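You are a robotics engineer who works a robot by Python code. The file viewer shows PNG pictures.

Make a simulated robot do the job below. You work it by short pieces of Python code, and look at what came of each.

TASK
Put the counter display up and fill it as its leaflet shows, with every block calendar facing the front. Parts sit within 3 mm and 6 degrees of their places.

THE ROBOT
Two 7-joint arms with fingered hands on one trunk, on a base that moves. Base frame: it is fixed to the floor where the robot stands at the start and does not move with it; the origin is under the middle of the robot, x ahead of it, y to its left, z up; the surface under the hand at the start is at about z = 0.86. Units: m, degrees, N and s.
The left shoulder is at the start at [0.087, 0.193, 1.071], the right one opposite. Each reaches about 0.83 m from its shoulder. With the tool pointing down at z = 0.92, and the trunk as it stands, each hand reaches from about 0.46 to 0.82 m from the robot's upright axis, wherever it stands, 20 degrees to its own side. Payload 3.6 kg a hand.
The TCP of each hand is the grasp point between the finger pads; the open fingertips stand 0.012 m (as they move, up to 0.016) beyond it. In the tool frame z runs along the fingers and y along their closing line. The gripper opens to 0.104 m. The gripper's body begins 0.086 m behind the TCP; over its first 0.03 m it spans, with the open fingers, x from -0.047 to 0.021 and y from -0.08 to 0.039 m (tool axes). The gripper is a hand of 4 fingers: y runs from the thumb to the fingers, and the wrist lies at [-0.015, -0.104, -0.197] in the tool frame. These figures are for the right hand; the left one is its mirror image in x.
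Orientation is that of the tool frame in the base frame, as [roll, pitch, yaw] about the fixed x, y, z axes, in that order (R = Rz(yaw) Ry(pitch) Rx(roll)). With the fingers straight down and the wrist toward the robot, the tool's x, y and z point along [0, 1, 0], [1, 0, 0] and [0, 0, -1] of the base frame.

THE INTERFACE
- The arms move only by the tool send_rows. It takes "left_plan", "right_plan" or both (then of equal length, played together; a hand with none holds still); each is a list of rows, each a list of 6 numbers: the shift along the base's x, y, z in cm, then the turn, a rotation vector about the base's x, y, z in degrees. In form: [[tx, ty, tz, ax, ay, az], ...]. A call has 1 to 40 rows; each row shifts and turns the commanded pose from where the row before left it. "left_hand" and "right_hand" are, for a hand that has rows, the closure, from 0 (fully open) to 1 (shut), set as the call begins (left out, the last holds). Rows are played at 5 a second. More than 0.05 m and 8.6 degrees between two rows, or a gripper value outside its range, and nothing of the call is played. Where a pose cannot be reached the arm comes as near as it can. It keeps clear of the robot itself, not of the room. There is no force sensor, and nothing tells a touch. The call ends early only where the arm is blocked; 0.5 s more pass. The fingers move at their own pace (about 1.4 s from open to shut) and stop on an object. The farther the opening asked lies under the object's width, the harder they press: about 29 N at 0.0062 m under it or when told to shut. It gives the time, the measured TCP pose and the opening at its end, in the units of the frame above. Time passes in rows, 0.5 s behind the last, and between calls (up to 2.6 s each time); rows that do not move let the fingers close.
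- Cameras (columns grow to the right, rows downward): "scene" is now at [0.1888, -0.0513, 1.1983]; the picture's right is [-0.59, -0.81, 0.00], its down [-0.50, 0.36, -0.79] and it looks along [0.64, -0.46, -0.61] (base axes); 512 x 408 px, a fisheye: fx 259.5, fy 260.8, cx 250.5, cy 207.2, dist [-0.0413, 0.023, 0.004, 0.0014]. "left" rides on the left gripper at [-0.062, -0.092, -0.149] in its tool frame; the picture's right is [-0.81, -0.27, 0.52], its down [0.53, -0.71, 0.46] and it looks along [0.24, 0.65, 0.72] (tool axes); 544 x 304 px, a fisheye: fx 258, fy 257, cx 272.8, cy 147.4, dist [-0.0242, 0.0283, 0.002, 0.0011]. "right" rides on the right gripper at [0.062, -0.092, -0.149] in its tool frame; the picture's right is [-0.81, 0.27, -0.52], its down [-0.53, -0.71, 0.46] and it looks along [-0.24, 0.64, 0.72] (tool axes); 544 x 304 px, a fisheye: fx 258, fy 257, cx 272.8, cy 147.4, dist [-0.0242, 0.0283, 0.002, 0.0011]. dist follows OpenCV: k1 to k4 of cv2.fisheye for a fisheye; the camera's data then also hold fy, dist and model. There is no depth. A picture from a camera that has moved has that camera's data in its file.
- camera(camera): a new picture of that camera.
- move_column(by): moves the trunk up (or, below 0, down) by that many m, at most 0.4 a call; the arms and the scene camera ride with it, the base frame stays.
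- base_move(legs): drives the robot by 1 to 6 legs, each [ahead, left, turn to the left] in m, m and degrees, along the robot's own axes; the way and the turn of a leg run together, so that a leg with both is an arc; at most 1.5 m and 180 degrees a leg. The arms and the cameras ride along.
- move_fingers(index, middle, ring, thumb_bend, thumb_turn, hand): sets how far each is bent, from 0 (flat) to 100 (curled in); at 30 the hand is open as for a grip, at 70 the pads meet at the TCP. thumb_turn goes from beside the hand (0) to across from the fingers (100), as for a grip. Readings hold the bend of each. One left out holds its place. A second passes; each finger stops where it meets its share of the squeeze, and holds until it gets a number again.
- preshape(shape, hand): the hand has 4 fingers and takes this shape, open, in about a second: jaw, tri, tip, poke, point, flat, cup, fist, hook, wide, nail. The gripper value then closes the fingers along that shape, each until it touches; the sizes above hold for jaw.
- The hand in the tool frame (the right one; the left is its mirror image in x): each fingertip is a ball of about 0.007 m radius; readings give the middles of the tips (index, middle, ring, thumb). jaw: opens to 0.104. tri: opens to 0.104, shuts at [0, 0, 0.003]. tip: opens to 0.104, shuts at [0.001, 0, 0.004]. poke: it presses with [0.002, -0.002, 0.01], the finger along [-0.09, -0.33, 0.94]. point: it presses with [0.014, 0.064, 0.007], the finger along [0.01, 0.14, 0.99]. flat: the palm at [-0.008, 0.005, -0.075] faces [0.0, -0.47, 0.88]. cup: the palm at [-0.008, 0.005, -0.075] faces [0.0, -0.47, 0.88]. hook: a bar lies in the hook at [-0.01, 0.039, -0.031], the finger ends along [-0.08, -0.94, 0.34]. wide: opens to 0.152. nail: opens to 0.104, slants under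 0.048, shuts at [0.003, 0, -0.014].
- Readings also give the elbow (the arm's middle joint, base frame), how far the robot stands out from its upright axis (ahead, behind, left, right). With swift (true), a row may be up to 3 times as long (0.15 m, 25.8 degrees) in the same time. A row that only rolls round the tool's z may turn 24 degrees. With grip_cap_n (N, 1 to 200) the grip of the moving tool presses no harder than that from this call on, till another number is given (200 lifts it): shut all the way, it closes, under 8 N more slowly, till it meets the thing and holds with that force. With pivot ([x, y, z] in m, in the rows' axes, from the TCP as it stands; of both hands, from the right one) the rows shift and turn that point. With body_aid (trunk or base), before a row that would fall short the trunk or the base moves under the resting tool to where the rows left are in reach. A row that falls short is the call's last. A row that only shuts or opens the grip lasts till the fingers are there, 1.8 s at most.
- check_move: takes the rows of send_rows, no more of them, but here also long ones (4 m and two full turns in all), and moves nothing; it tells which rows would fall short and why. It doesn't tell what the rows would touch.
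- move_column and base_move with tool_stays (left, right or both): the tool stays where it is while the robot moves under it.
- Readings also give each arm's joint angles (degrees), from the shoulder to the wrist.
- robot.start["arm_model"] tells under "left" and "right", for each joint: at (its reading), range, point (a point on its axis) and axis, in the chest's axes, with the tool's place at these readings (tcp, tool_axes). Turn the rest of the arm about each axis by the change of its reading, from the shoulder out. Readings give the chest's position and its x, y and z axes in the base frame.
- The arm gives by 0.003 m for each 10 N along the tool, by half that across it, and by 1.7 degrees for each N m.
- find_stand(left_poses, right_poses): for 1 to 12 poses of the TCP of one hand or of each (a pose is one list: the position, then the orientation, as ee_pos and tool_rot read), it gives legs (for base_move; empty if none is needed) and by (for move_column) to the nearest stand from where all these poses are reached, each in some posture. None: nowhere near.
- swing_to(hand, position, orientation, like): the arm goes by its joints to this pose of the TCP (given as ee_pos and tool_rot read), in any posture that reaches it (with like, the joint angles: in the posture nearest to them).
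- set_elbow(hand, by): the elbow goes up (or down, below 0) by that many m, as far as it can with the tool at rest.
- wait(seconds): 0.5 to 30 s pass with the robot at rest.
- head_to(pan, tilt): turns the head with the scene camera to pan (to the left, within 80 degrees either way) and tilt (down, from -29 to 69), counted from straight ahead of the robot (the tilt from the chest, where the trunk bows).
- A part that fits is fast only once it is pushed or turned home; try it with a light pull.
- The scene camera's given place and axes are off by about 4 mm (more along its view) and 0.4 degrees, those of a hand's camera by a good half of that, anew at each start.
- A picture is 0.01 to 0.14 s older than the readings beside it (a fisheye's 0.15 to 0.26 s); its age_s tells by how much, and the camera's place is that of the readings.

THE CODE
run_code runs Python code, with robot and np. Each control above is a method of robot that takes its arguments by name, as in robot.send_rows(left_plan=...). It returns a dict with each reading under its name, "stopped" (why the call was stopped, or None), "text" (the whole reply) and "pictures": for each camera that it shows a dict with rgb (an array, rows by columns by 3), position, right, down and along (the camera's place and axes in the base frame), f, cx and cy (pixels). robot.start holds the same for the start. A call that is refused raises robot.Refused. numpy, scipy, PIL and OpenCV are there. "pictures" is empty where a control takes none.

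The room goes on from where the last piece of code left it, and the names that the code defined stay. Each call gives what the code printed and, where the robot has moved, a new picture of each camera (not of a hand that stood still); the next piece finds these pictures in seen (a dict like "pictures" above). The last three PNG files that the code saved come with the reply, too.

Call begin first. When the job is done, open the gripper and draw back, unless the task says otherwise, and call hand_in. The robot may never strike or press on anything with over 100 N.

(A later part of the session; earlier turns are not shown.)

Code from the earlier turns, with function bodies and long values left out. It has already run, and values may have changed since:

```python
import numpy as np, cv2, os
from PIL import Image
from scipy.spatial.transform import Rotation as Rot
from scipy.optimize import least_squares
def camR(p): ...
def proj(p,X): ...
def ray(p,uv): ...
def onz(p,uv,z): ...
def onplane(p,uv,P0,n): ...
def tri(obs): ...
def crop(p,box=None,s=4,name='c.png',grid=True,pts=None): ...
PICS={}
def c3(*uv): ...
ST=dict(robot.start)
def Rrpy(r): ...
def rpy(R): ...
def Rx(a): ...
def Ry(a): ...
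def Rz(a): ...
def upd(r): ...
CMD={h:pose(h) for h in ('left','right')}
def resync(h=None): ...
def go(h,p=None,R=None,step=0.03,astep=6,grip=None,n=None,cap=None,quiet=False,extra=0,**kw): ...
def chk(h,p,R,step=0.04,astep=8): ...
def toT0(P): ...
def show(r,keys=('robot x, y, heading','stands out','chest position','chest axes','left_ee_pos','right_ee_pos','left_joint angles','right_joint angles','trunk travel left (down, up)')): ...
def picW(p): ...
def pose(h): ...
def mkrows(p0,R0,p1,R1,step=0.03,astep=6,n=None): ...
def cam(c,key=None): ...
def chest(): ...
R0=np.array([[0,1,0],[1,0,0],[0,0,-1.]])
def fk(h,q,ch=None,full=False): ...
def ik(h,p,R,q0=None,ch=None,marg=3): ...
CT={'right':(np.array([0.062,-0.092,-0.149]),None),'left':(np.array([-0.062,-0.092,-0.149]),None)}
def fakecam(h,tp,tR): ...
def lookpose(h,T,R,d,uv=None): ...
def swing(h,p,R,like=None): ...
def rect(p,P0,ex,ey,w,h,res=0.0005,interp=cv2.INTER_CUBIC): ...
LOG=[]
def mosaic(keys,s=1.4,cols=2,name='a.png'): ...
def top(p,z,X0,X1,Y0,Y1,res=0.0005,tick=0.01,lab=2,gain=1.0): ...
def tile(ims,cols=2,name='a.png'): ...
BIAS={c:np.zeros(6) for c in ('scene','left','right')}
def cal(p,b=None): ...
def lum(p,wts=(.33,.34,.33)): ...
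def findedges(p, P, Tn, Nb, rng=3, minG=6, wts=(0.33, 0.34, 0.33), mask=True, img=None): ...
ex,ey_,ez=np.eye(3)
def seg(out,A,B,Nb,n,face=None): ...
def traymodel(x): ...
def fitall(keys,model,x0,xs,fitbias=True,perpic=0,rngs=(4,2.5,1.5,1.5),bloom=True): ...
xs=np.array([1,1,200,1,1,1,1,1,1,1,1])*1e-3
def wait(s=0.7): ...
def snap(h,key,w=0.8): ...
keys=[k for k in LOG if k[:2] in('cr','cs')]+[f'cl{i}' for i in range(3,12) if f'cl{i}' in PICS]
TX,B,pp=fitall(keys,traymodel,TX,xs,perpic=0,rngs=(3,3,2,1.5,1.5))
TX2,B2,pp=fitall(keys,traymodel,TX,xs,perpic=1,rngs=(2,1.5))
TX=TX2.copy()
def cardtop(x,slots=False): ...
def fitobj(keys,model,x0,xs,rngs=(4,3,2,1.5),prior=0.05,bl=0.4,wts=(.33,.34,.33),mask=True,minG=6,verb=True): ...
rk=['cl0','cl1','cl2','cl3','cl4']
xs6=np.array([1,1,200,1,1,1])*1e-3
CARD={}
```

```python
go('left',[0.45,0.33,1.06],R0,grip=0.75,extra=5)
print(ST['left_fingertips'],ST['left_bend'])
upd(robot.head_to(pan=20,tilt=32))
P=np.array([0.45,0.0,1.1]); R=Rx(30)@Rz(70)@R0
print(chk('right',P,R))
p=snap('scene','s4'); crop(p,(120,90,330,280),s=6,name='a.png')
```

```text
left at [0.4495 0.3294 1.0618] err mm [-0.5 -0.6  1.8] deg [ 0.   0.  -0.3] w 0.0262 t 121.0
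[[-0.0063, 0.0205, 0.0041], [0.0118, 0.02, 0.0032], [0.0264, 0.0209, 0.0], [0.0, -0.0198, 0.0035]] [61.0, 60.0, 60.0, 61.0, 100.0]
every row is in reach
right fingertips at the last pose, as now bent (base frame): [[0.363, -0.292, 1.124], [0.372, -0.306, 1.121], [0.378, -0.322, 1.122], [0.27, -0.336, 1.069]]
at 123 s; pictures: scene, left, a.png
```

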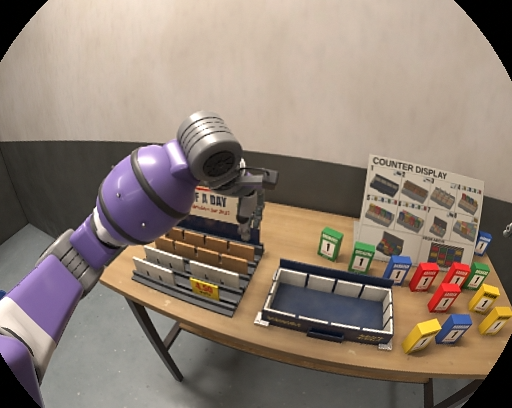

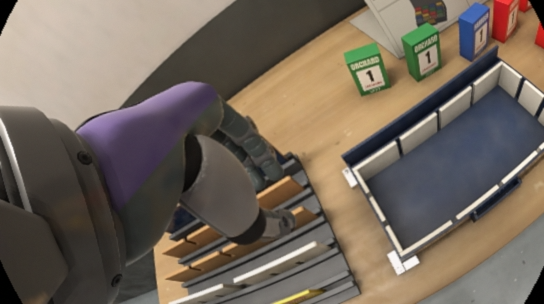

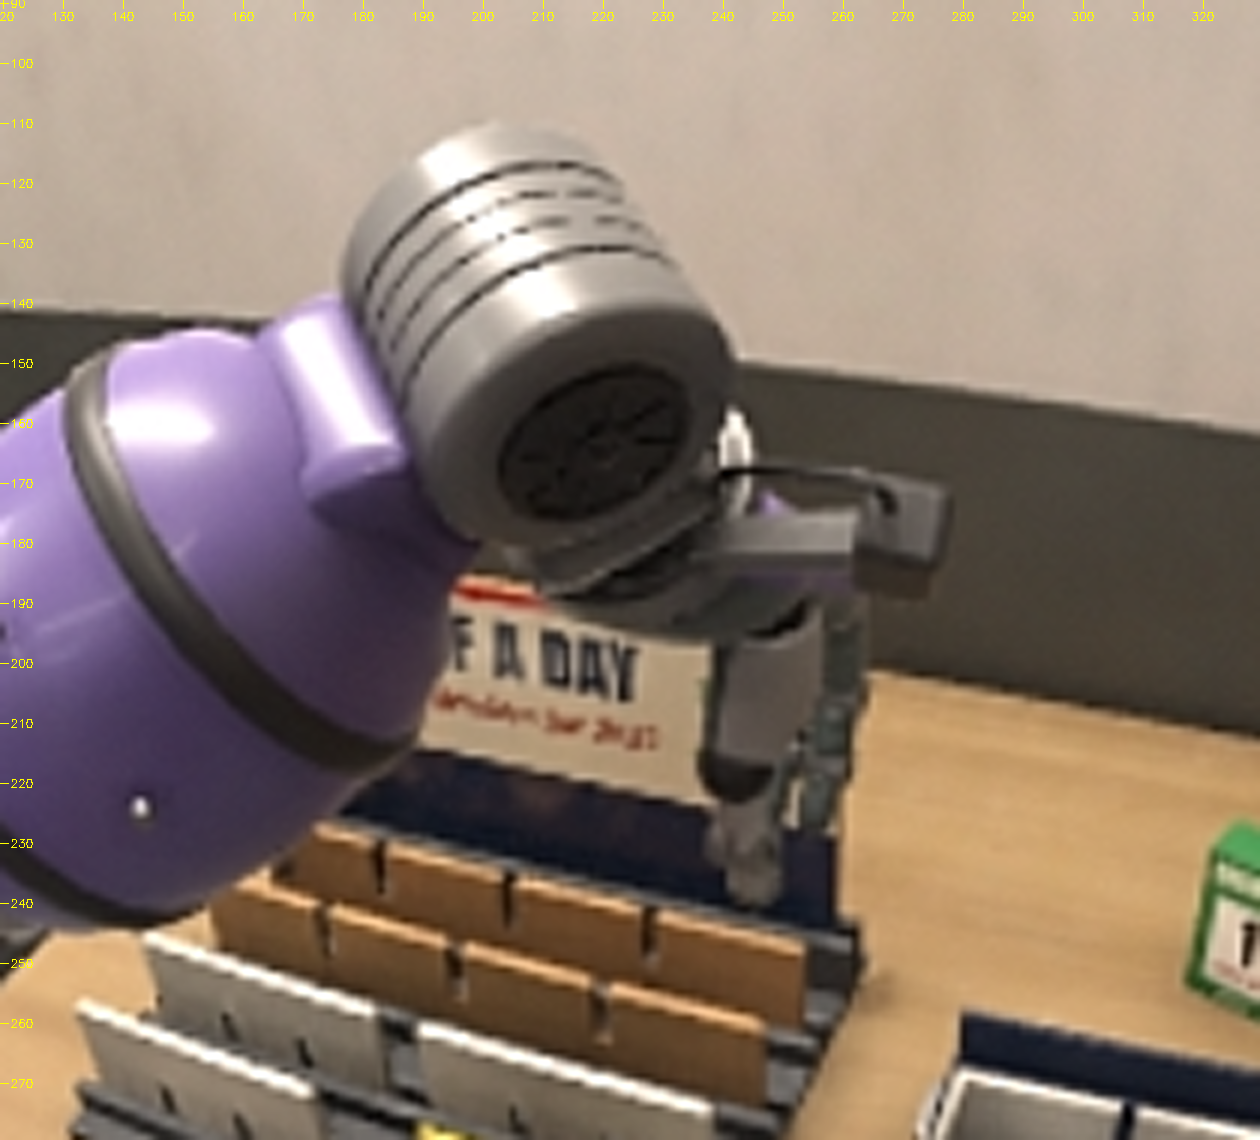

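```python
R=Rx(50)@Rz(72)@R0; P=lookpose('right',[0.46,0.33,1.10],R,0.28); print(P,ik('right',P,R))
t=chk('right',P,R); print(t)
if t.startswith('every'):
    go('right',P,R); p=snap('right','side1')
    q=cal(p); tp,tR=pose('left')
    def side(q,Y,X0,X1,Z0,Z1,res=0.0003,tick=0.01):
        o=np.ascontiguousarray(rect(q,[X1,Y,Z1],[-1,0,0],[0,0,-1],X1-X0,Z1-Z0,res))
        for k in range(int(np.ceil(X0/tick)),int(X1/tick)+1):
            u=int(round((X1-k*tick)/res-.5)); cv2.line(o,(u,0),(u,9),(255,255,0),1); cv2.putText(o,str(int(round(k*tick*1000))),(u-12,21),0,0.38,(255,255,0),1)
        for k in range(int(np.ceil(Z0/tick)),int(Z1/tick)+1):
            v=int(round((Z1-k*tick)/res-.5)); cv2.line(o,(0,v),(9,v),(255,255,0),1); cv2.putText(o,str(int(round(k*tick*1000))),(11,v+4),0,0.38,(255,255,0),1)
        return o
    Image.fromarray(side(q,0.324,0.33,0.55,1.03,1.22,0.00022)).save('a.png'); print(tp,q['position'])
```

```text
[0.5484 0.2127 1.1182] (array([ 89.,  13., -40.,  52., 118., -60., -56.]), 0.0)
every row is in reach
right fingertips at the last pose, as now bent (base frame): [[0.573, -0.217, 1.159], [0.583, -0.23, 1.155], [0.59, -0.246, 1.153], [0.5, -0.248, 1.073]]
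right at [0.5475 0.2129 1.1179] err mm [-0.8  0.2 -0.3] deg [-0.1  0.1  0.1] w 0.1039 t 126.6
[0.4495 0.3296 1.0618] [0.4585 0.0544 1.1593]
at 127 s; pictures: scene, right, a.png
```

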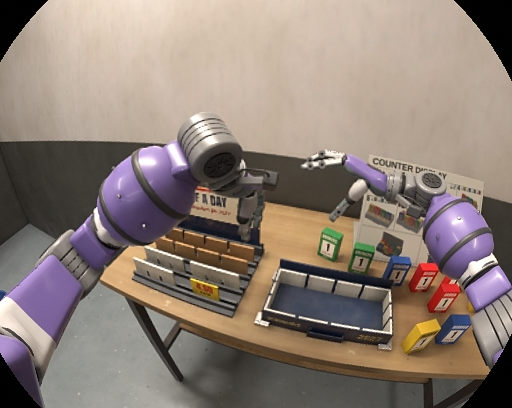

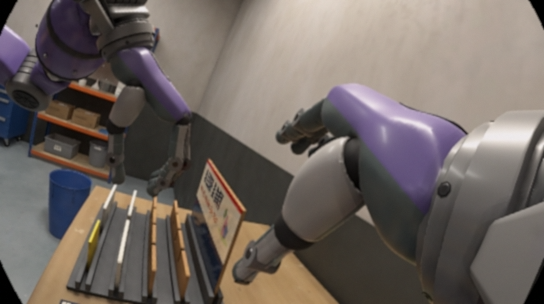

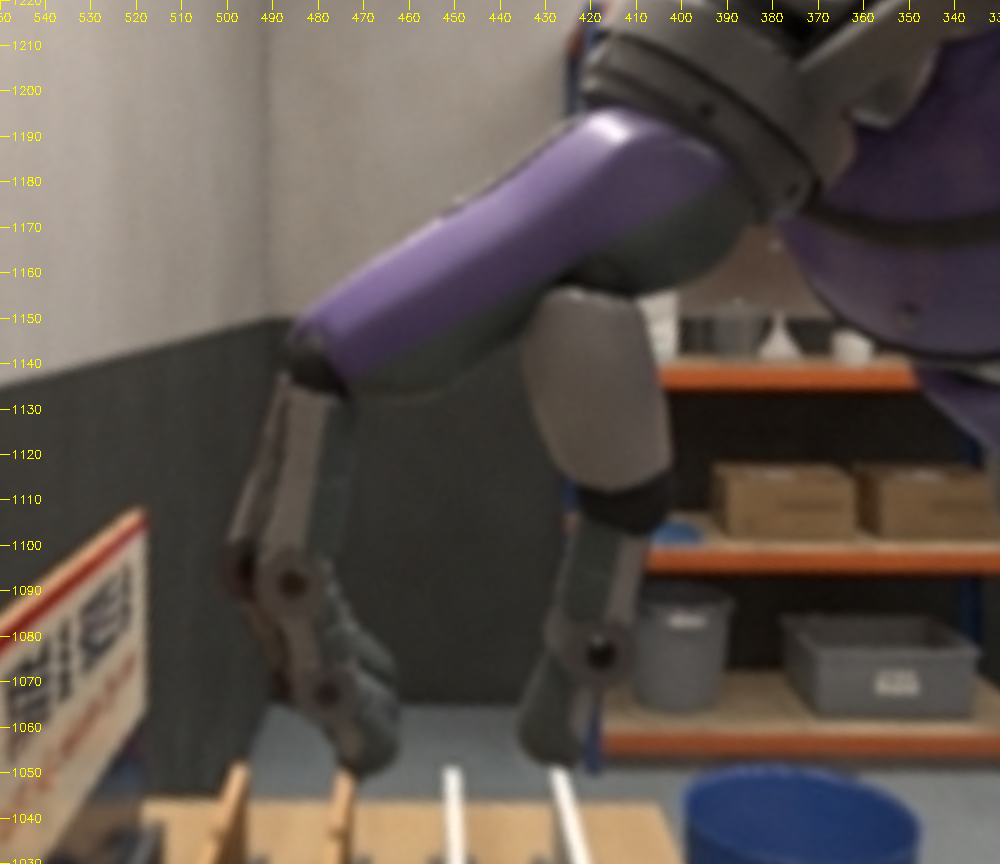

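```python
go('left',grip=0.94,extra=4); print(ST['left_fingertips'],ST['left_bend'])
p=snap('right','side2'); a=side(cal(p),0.324,0.38,0.53,1.03,1.2,0.00025)
go('left',grip=0.85,extra=4); print(ST['left_fingertips'],ST['left_bend'])
p=snap('right','side3'); b=side(cal(p),0.324,0.38,0.53,1.03,1.2,0.00025)
tile([a,b])
crop(PICS['side3'],(40,140,290,304),s=6,name='b.png')
tile([side(cal(PICS[k]),0.36,0.5,0.68,0.85,1.06,0.0004) for k in ('side3','cr4','cr7','cs0')],cols=4,name='c.png')
```

```text
left at [0.4495 0.3296 1.0619] err mm [-0.5 -0.4  1.9] deg [ 0.   0.  -0.3] w 0.0046 t 129.2
[[-0.0069, 0.0097, 0.0043], [0.0113, 0.0104, 0.0039], [0.0272, 0.0095, 0.0007], [0.0005, -0.01, 0.0025]] [67.0, 68.0, 68.0, 69.0, 100.0]
left at [0.4495 0.3296 1.0619] err mm [-0.5 -0.4  1.9] deg [ 0.   0.  -0.3] w 0.0144 t 131.4
[[-0.0061, 0.0148, 0.0043], [0.011, 0.0149, 0.0041], [0.0273, 0.0155, 0.0], [0.0001, -0.0152, 0.0033]] [64.0, 64.0, 64.0, 65.0, 100.0]
at 132 s; pictures: scene, left, a.png, b.png, c.png
```

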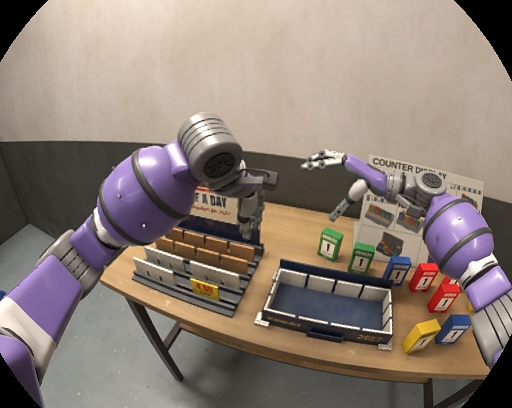

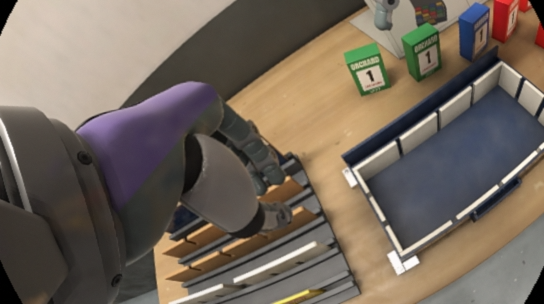

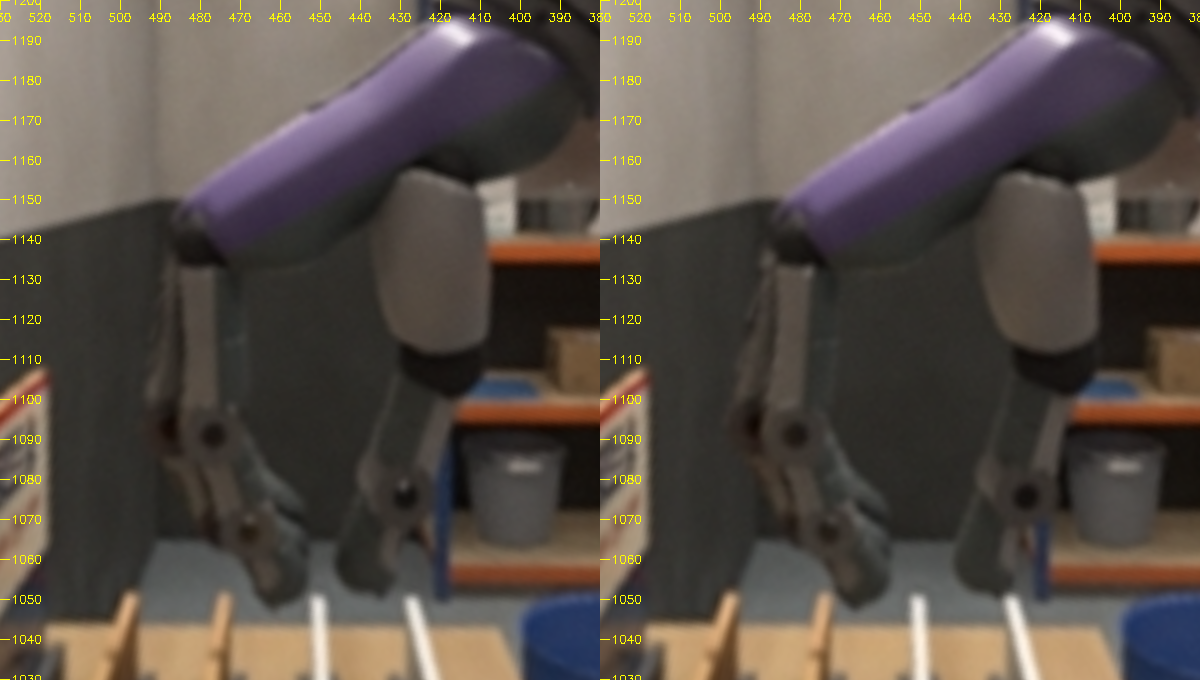

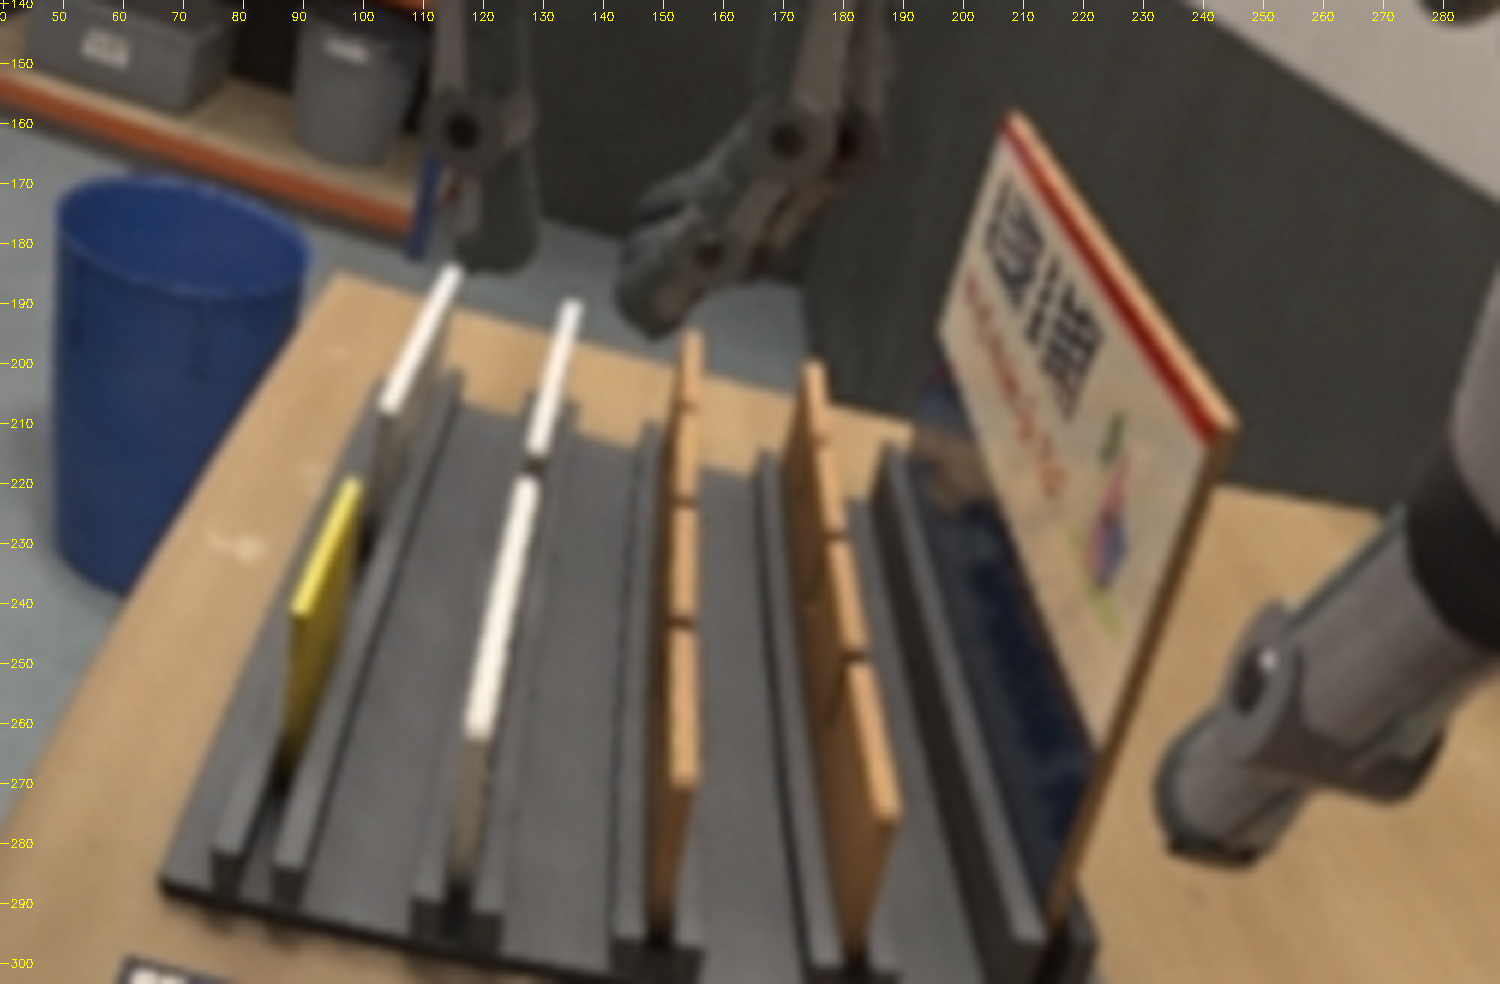

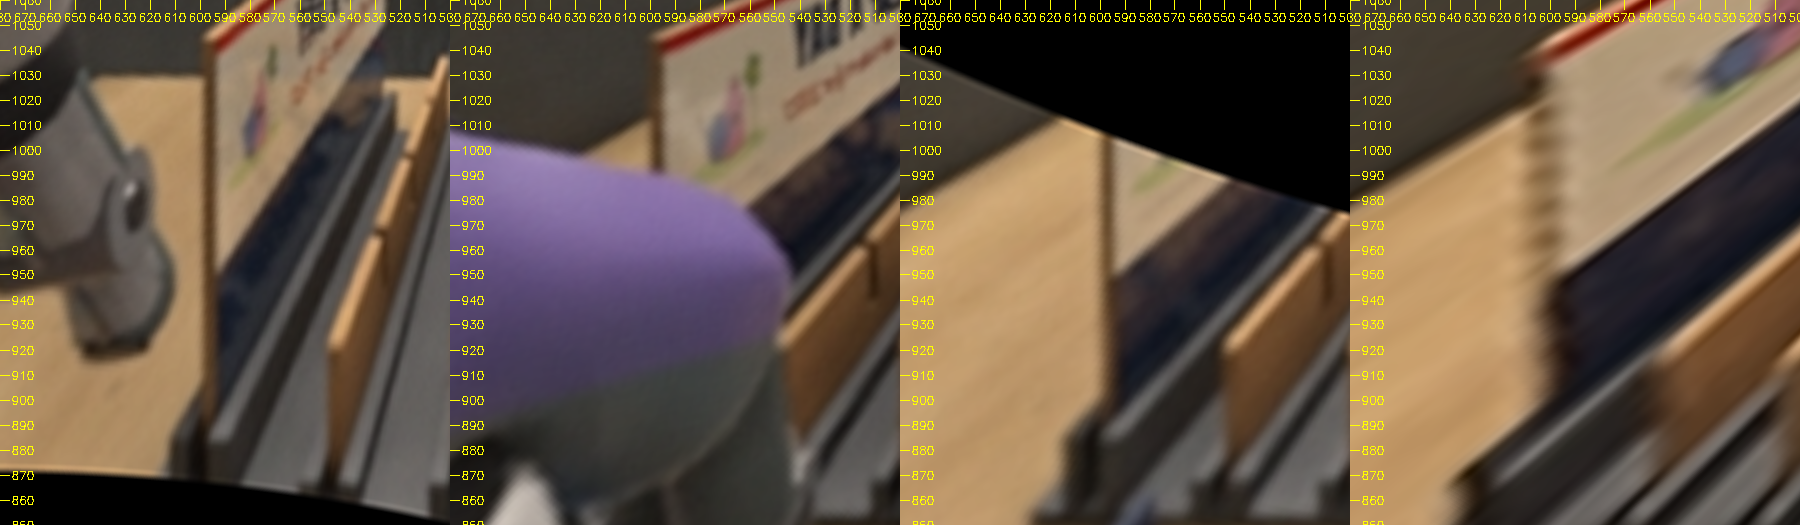

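```python
for h in ('left','right'):
    ps=[p for p in PICS.values() if p.get('cam')==h and 'tool' in p]
    T=np.array([p['tool'][1].T@(p['position']-p['tool'][0]) for p in ps]); Rs=Rot.from_matrix([p['tool'][1].T@camR(p) for p in ps])
    CT[h]=(T.mean(0),Rs.mean().as_matrix()); print(h,len(ps),T.mean(0),T.std(0)*1000,(Rs*Rs.mean().inv()).as_rotvec(degrees=True).std(0))
def toolof(p):
    t,Rc=CT[p['cam']]; R=camR(p)@Rc.T
    return p['position']-R@t,R
def rv(R): return Rot.from_matrix(R).as_rotvec(degrees=True)
def here(h,key=None,w=0.6):
    p=snap(h,key or 'tmp_'+h,w); tp,tR=toolof(p); cp,cR=CMD[h]
    print(h,'true',tp,'d mm',np.round((tp-cp)*1000,1),'d deg',np.round(rv(tR@cR.T),2),'w',ST[h+'_gripper_width'])
    return tp,tR
def goc(h,P=None,R=None,key=None,tol=0.0005,**kw):
    P=CMD[h][0] if P is None else np.array(P,float); R=CMD[h][1] if R is None else R
    go(h,P,R,quiet=True,**kw)
    for i in range(2):
        tp,tR=here(h,key)
        if np.linalg.norm(tp-P)<tol and np.linalg.norm(rv(tR@R.T))<0.12: break
        if np.linalg.norm(tp-P)>0.006: print('far off'); break
        if i==0:
            CMD[h]=(tp,tR); go(h,P,R,quiet=True)
    return tp,tR
c=CARD['L1']; Rg=Rz(c[2])@R0
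G=np.array([c[0],c[1],0.911])+Rz(c[2])@[0,0.022,0]; print(G)
go('left',G+[0,0,0.08],Rg,grip=0.82)
goc('left',G+[0,0,0.032],Rg,key='g1')
R=Rx(35)@Rz(72)@R0; P=lookpose('right',[0.50,0.5,0.93],R,0.36); print(P,ik('right',P,R)); t=chk('right',P,R); print(t)
```

```text
left 21 [-0.0607 -0.0924 -0.1494] [0.8735 1.0885 0.7952] [0.0664 0.1187 0.0911]
right 19 [ 0.0617 -0.0924 -0.1475] [0.9254 0.8535 0.8106] [0.0994 0.0547 0.066 ]
[0.4954 0.5185 0.911 ]
left at [0.495  0.5176 0.9929] err mm [-0.4 -0.9  1.9] deg [ 0.1  0.1 -0.4] w 0.0174 t 134.2
left true [0.4946 0.5187 0.9445] d mm [-0.8  0.2  1.5] d deg [0.09 0.17 0.13] w 0.0174
left true [0.496  0.516  0.9426] d mm [ 0.5 -2.5 -0.4] d deg [0.02 0.1  0.1 ] w 0.0174
[0.5902 0.3212 1.0141] (array([ 99., -12., -46.,  11., 113., -54., -75.]), 20.2)
right hand would fall short: row 3, 4 (row 3: the arm is stretched; short by 0.02 m and 2.0 degrees; the last pose is in reach with the trunk moved by -0.1 m; with body_aid the robot looks for a place from which the rows are in reach)
right fingertips at the last pose, as now bent (base frame): [[0.686, -0.164, 1.044], [0.696, -0.177, 1.04], [0.702, -0.193, 1.04], [0.599, -0.208, 0.979]]
at 137 s; pictures: scene, left
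```

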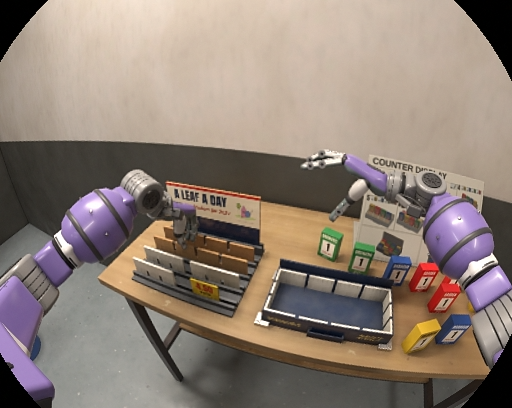

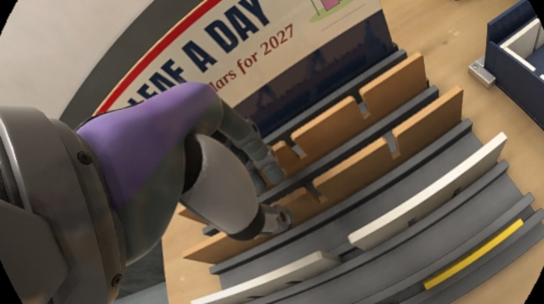

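```python
def shift(a,b,box):
    x0,y0,x1,y1=box; A=lum(a)[y0:y1,x0:x1].astype(np.float32); Bm=lum(b)[y0:y1,x0:x1].astype(np.float32)
    M=np.eye(2,3,dtype=np.float32); cc,M=cv2.findTransformECC(A,Bm,M,cv2.MOTION_TRANSLATION,(3,50,1e-5),None,3); return M[:,2]
a=PICS['g1']; P0,Rc=CMD['left']
for i in range(4):
    go('left',P0+[0,0,0.01],quiet=True); go('left',P0,quiet=True)
    b=snap('left','t1'); X=onz(a,(400,150),0.91)
    print(toolof(b)[0],b['tool'][0],'img shift',shift(a,b,(340,80,480,240)),'pred',proj(b,X)[0]-proj(a,X)[0], fk('left',ST['left_joint angles'])[0])
```

```text
[0.4953 0.517  0.9424] [0.4946 0.5194 0.9423] img shift [ 0.1574 -1.002 ] pred [ 0.6006 -1.5162] [0.4951 0.517  0.9426]
[0.4952 0.5171 0.9424] [0.4946 0.5189 0.9423] img shift [ 0.2015 -1.0943] pred [ 0.6267 -1.6308] [0.4948 0.5168 0.942 ]
[0.4949 0.5171 0.9413] [0.4953 0.5171 0.9423] img shift [-0.2814 -0.6603] pred [ 0.2716 -2.5532] [0.495  0.5173 0.9413]
[0.495  0.5173 0.9413] [0.4955 0.5183 0.9411] img shift [-0.0666 -0.5883] pred [ 0.5048 -2.5186] [0.4952 0.5168 0.9415]
at 145 s; pictures: scene
```

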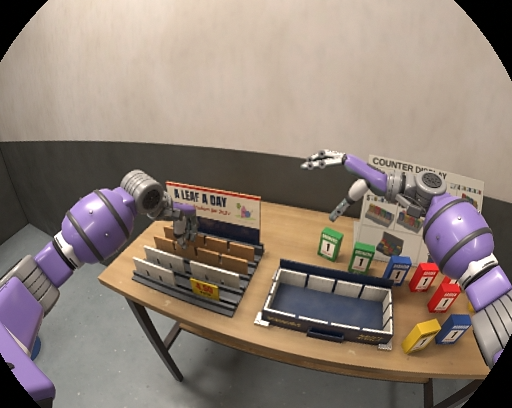

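```python
for k in ['cl5','cl6','cl7','cl8','cl9','cl10','cr0','cr1','cr2','side1','side2','side3','g1','t1']:
    c,C=PICS[k]['chest']; print(k,c,np.round(rpy(C),2))
for i in range(4):
    go('left',P0+[0,0,0.01],quiet=True); go('left',P0,quiet=True)
    b=snap('left','t1'); X=onz(a,(400,150),0.91)
    print(toolof(b)[0],np.round(rv(toolof(b)[1]@Rc.T),2),'img',shift(a,b,(340,80,480,240)),'pred',proj(b,X)[0]-proj(a,X)[0],ST['left_joint angles'],ST['robot x, y, heading'],chest()[0])
```

```text
cl5 [-0.0498  0.1533  1.2276] [-0.   23.3   0.23]
cl6 [-0.0502  0.1533  1.2281] [ 0.   23.22  0.23]
cl7 [-0.0503  0.1532  1.2281] [ 0.   23.22  0.23]
cl8 [-0.0505  0.1529  1.2276] [ 0.   23.31  0.23]
cl9 [-0.0506  0.1529  1.228 ] [ 0.   23.26  0.23]
cl10 [-0.0513  0.1524  1.228 ] [-0.   23.17  0.23]
cr0 [-0.0518  0.153   1.2293] [-0.   23.05  0.23]
cr1 [-0.0518  0.153   1.2293] [ 0.   23.04  0.23]
cr2 [-0.0502  0.1529  1.2282] [-0.01 23.2   0.22]
side1 [-0.0507  0.1529  1.2296] [-0.   23.13  0.23]
side2 [-0.0507  0.1529  1.2296] [-0.   23.13  0.23]
side3 [-0.0507  0.1529  1.2296] [-0.   23.13  0.23]
g1 [-0.0506  0.1522  1.228 ] [-0.   23.24  0.23]
t1 [-0.0506  0.1522  1.228 ] [-0.   23.23  0.23]
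[0.4947 0.5189 0.9414] [0.08 0.08 0.13] img [ 0.0067 -1.8309] pred [ 2.0726 -3.969 ] [64.8, 55.3, -33.9, 88.9, 52.1, -66.6, 19.7] [0.0476, 0.1719, -44.8] [-0.0506  0.1522  1.228 ]
[0.4947 0.5177 0.9429] [0.06 0.15 0.18] img [ 0.1139 -1.3576] pred [ 1.0575 -2.1467] [64.9, 55.3, -33.7, 88.9, 52.1, -66.7, 19.6] [0.0476, 0.1719, -44.8] [-0.0506  0.1522  1.228 ]
[0.4951 0.5178 0.9431] [0.06 0.14 0.18] img [ 0.3522 -1.048 ] pred [ 1.3853 -1.7425] [64.9, 55.2, -33.6, 88.9, 52.0, -66.8, 19.5] [0.0476, 0.1719, -44.8] [-0.0506  0.1522  1.228 ]
[0.4947 0.5176 0.9409] [0.03 0.09 0.1 ] img [ 0.0969 -0.9316] pred [ 0.5855 -3.2649] [64.8, 55.1, -33.5, 88.8, 51.9, -66.8, 19.5] [0.0476, 0.1719, -44.8] [-0.0506  0.1522  1.228 ]
at 152 s; pictures: scene
```

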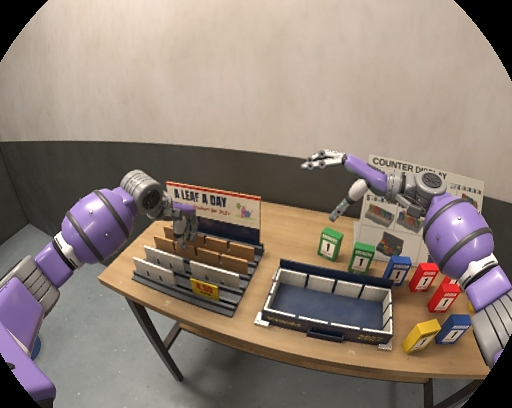

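```python
R=Rx(35)@Rz(72)@R0; P=np.array([0.575,0.235,1.03]); print(fakecam('right',P,R)['position'],ik('right',P,R)); t=chk('right',P,R); print(t)
if t.startswith('every'):
    go('right',P,R); p=snap('right','side4'); q=cal(p)
    Image.fromarray(side(q,0.518,0.42,0.62,0.86,1.06,0.00022)).save('a.png')
```

```text
[0.4878 0.094  1.1113] (array([ 96.,  -1., -35.,  22., 101., -67., -69.]), 0.0)
every row is in reach
right fingertips at the last pose, as now bent (base frame): [[0.614, -0.214, 1.059], [0.624, -0.228, 1.056], [0.63, -0.244, 1.056], [0.527, -0.258, 0.995]]
right at [0.575  0.2332 1.029 ] err mm [ 0.  -1.8 -1. ] deg [ 0.1  0.3 -0. ] w 0.1039 t 153.7
at 154 s; pictures: scene, right, a.png
```

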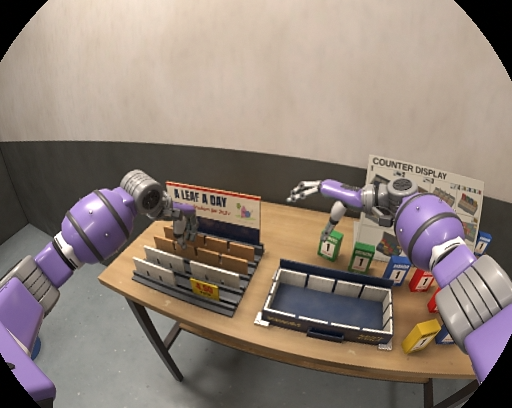

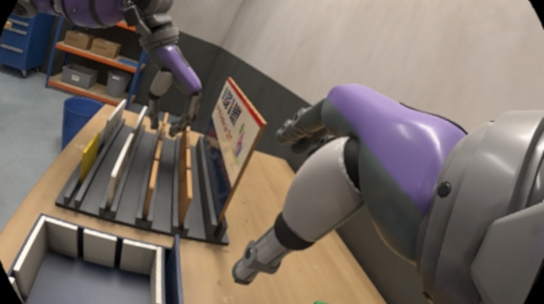

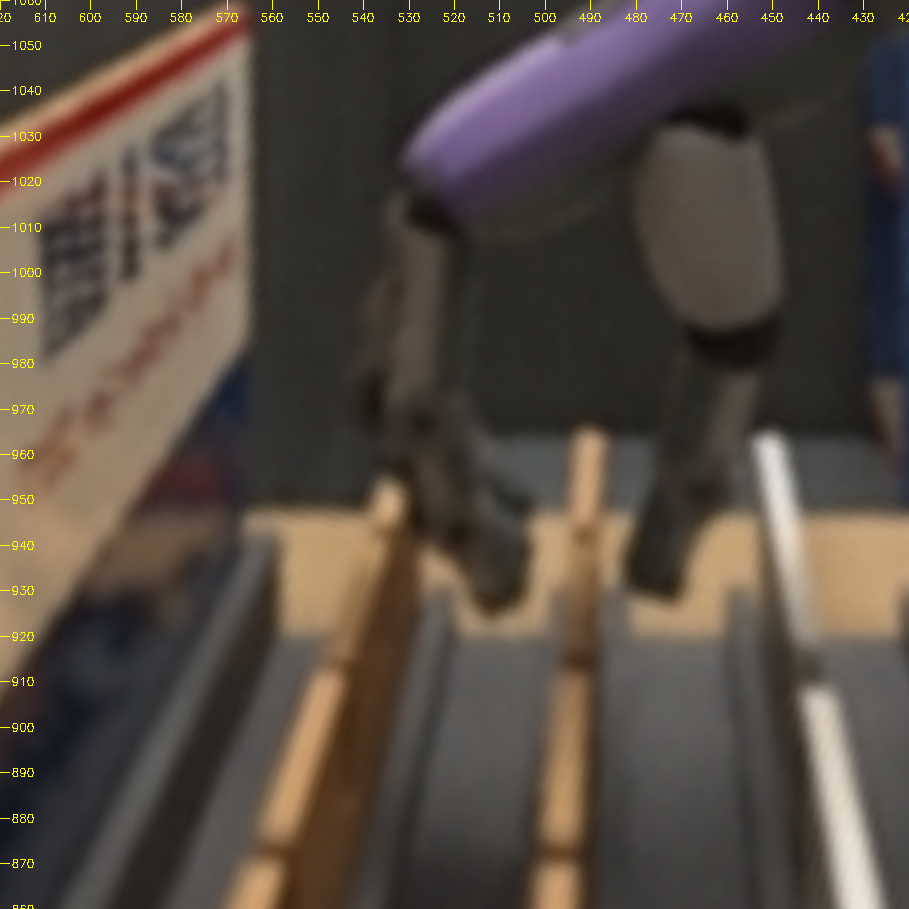

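```python
go('left',G,step=0.012)
pa=snap('left','L1pre')
go('left',grip=1.0,cap=15,extra=3)
print(ST['left_fingertips'],ST['left_bend'])
pb=snap('left','L1grip'); p=snap('right','side5')
tile([crop(pa,(150,20,544,304),s=2,name=None),crop(pb,(150,20,544,304),s=2,name=None),side(cal(p),0.518,0.43,0.60,0.87,1.01,0.00025)])
```

```text
left at [0.4958 0.5182 0.9087] err mm [ 0.3 -0.3 -2.3] deg [ 0.2 -0.3 -0.2] w 0.0174 t 155.5
left at [0.4958 0.5182 0.9088] err mm [ 0.3 -0.3 -2.2] deg [ 0.2 -0.3 -0.5] w 0.0019 t 157.7
[[-0.0063, 0.0068, 0.0044], [0.0097, 0.0077, 0.0036], [0.028, 0.0057, 0.0001], [0.0001, -0.009, 0.0035]] [70.0, 70.0, 70.0, 69.0, 100.0]
at 159 s; pictures: scene, left, a.png
```

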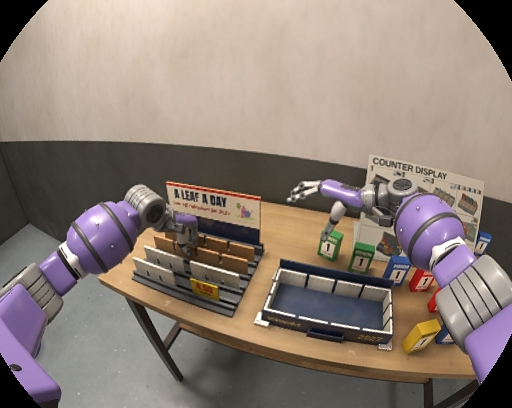

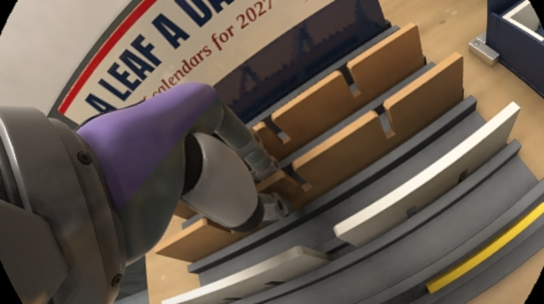

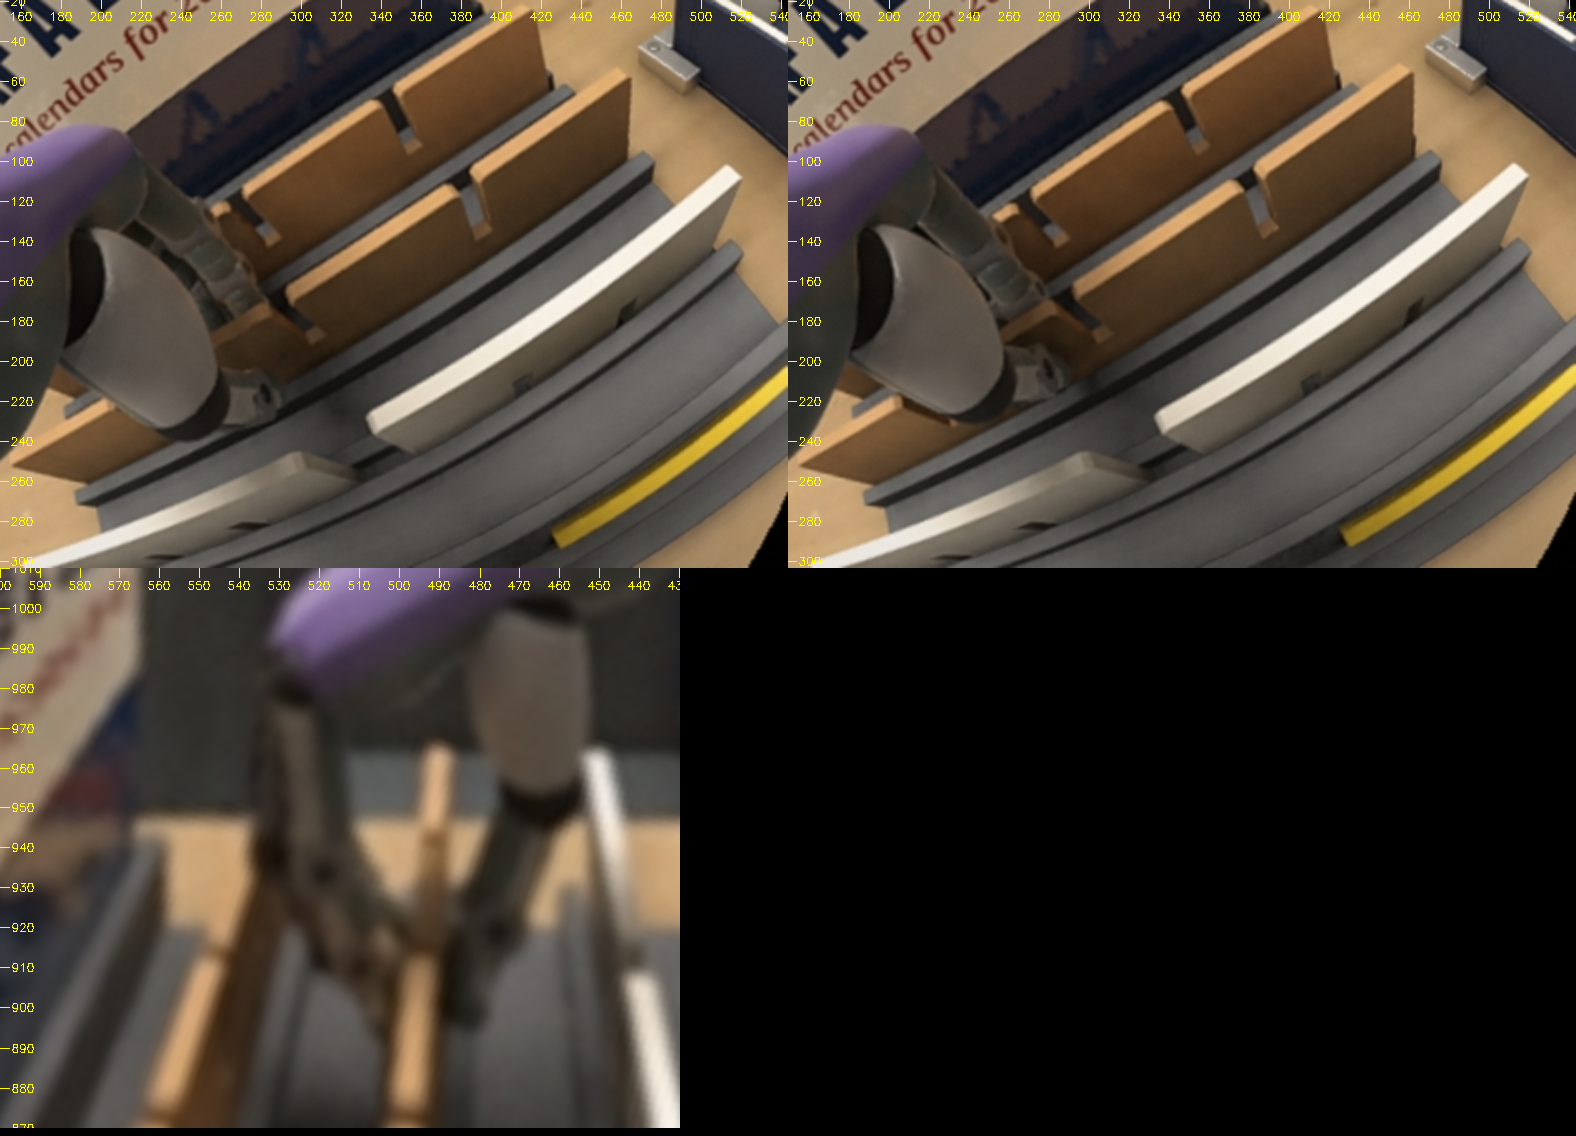

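```python
go('left',G+[0,0,0.025],step=0.008); pa=snap('left','L1up1')
go('left',G+[0,0,0.09],step=0.02); pb=snap('left','L1up2'); p=snap('right','side6')
tile([crop(pa,(130,10,544,304),s=2,name=None),crop(pb,(130,10,544,304),s=2,name=None),side(cal(p),0.36,0.42,0.60,0.90,1.05,0.00025)])
```

```text
left at [0.4955 0.5175 0.9352] err mm [ 0.1 -1.1 -0.8] deg [ 0.1 -0.1 -0.2] w 0.0012 t 160.4
left at [0.4955 0.5187 1.0009] err mm [ 0.1  0.2 -0.1] deg [ 0.1  0.  -0.2] w 0.0018 t 162.5
at 164 s; pictures: scene, left, a.png
```

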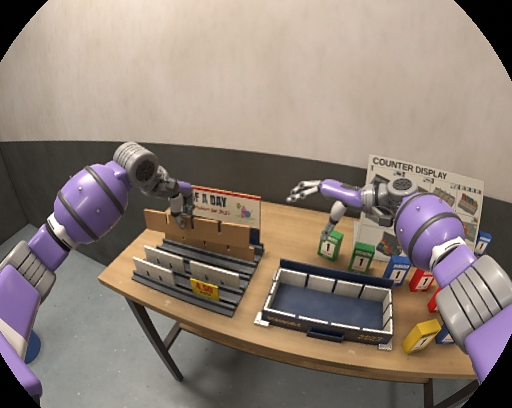

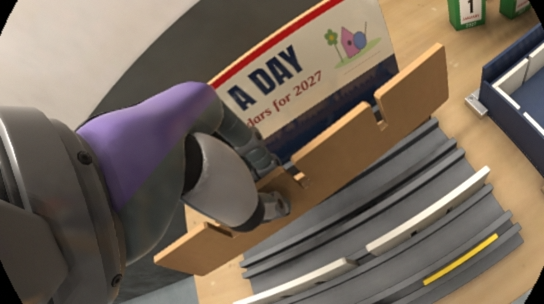

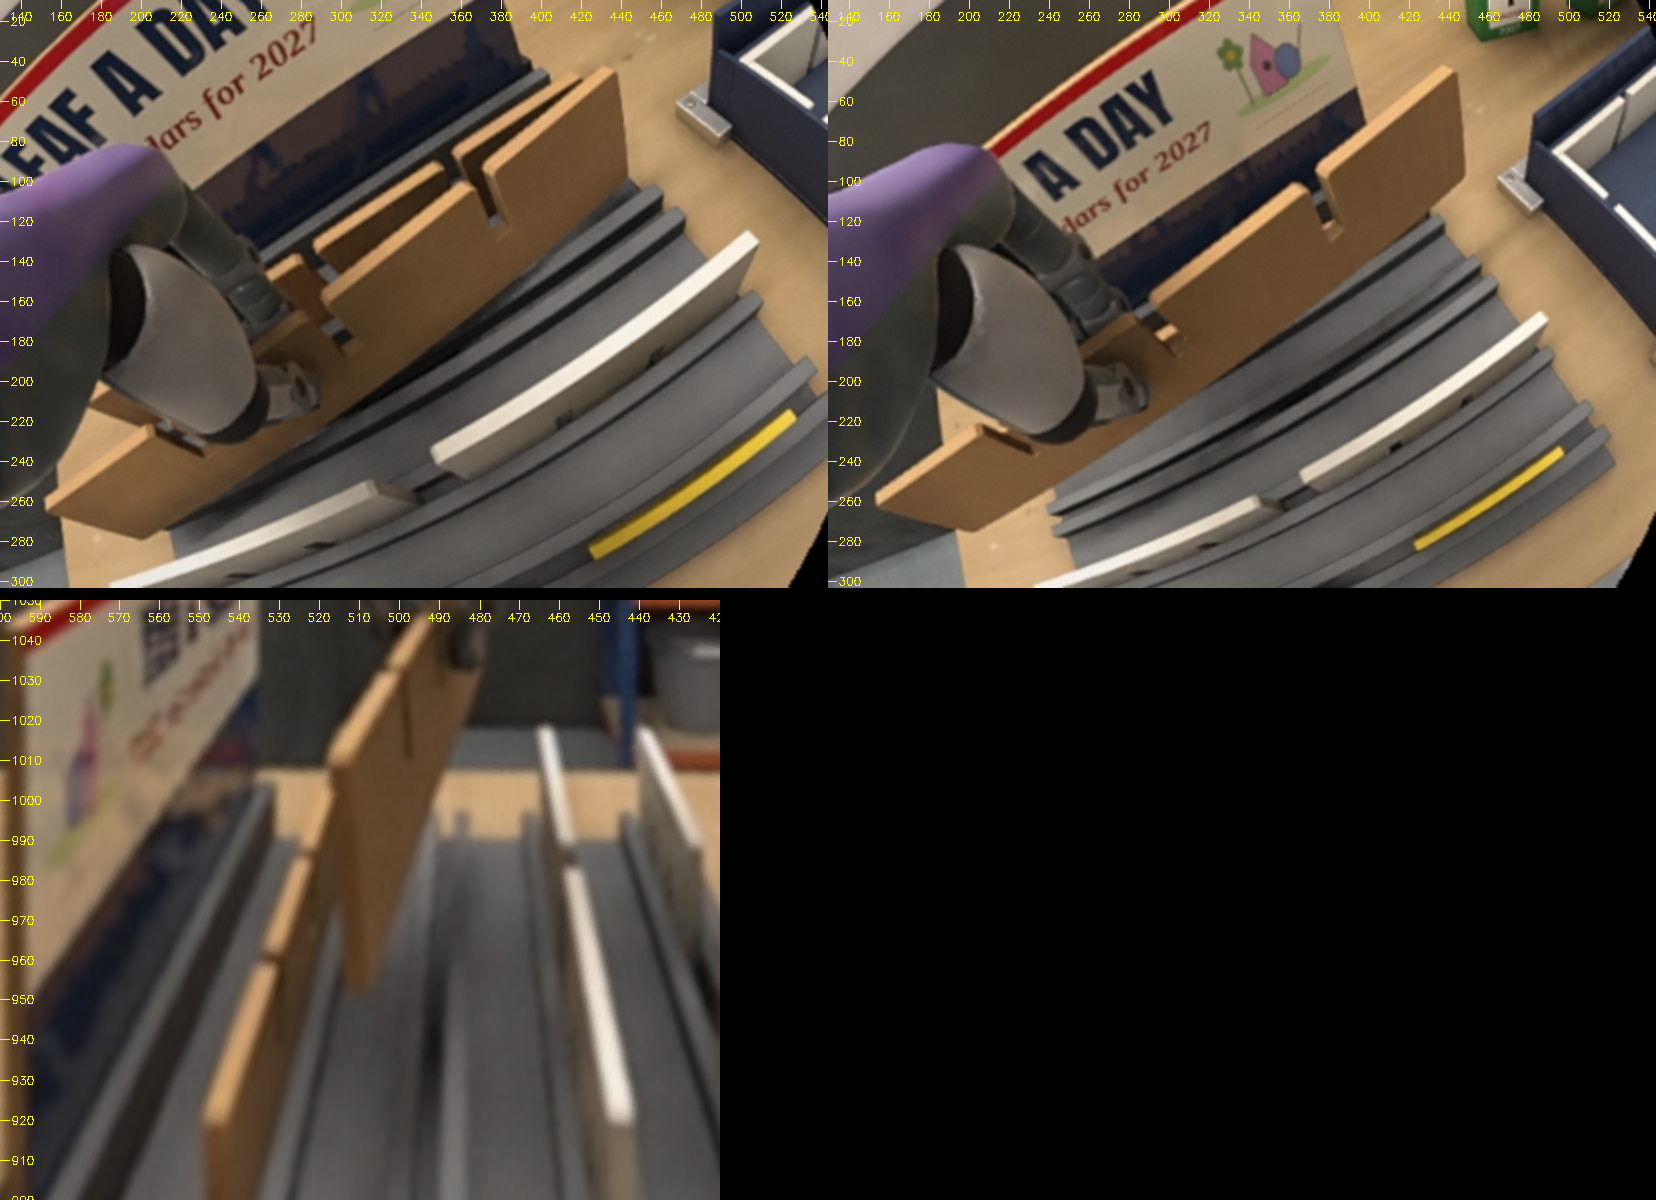

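```python
wait(2); pc=snap('left','L1up3'); print(ST['left_fingertips'],ST['left_bend'],ST['left_gripper_width'])
print(shift(pb,pc,(420,35,455,70)),shift(pb,pc,(148,245,175,275)))
crop(pc,(130,20,480,300),s=4,name='a.png')
crop(snap('right','side7'),(100,60,260,220),s=7,name='b.png')
```

```text
[[-0.0078, 0.0078, 0.0036], [0.0104, 0.0072, 0.0034], [0.0265, 0.005, -0.0001], [-0.0004, -0.0089, 0.0028]] [70.0, 70.0, 71.0, 69.0, 100.0] 0.0006
[ 0.5846 -0.665 ] [ 0.968  -0.5058]
at 168 s; pictures: scene, a.png, b.png
```

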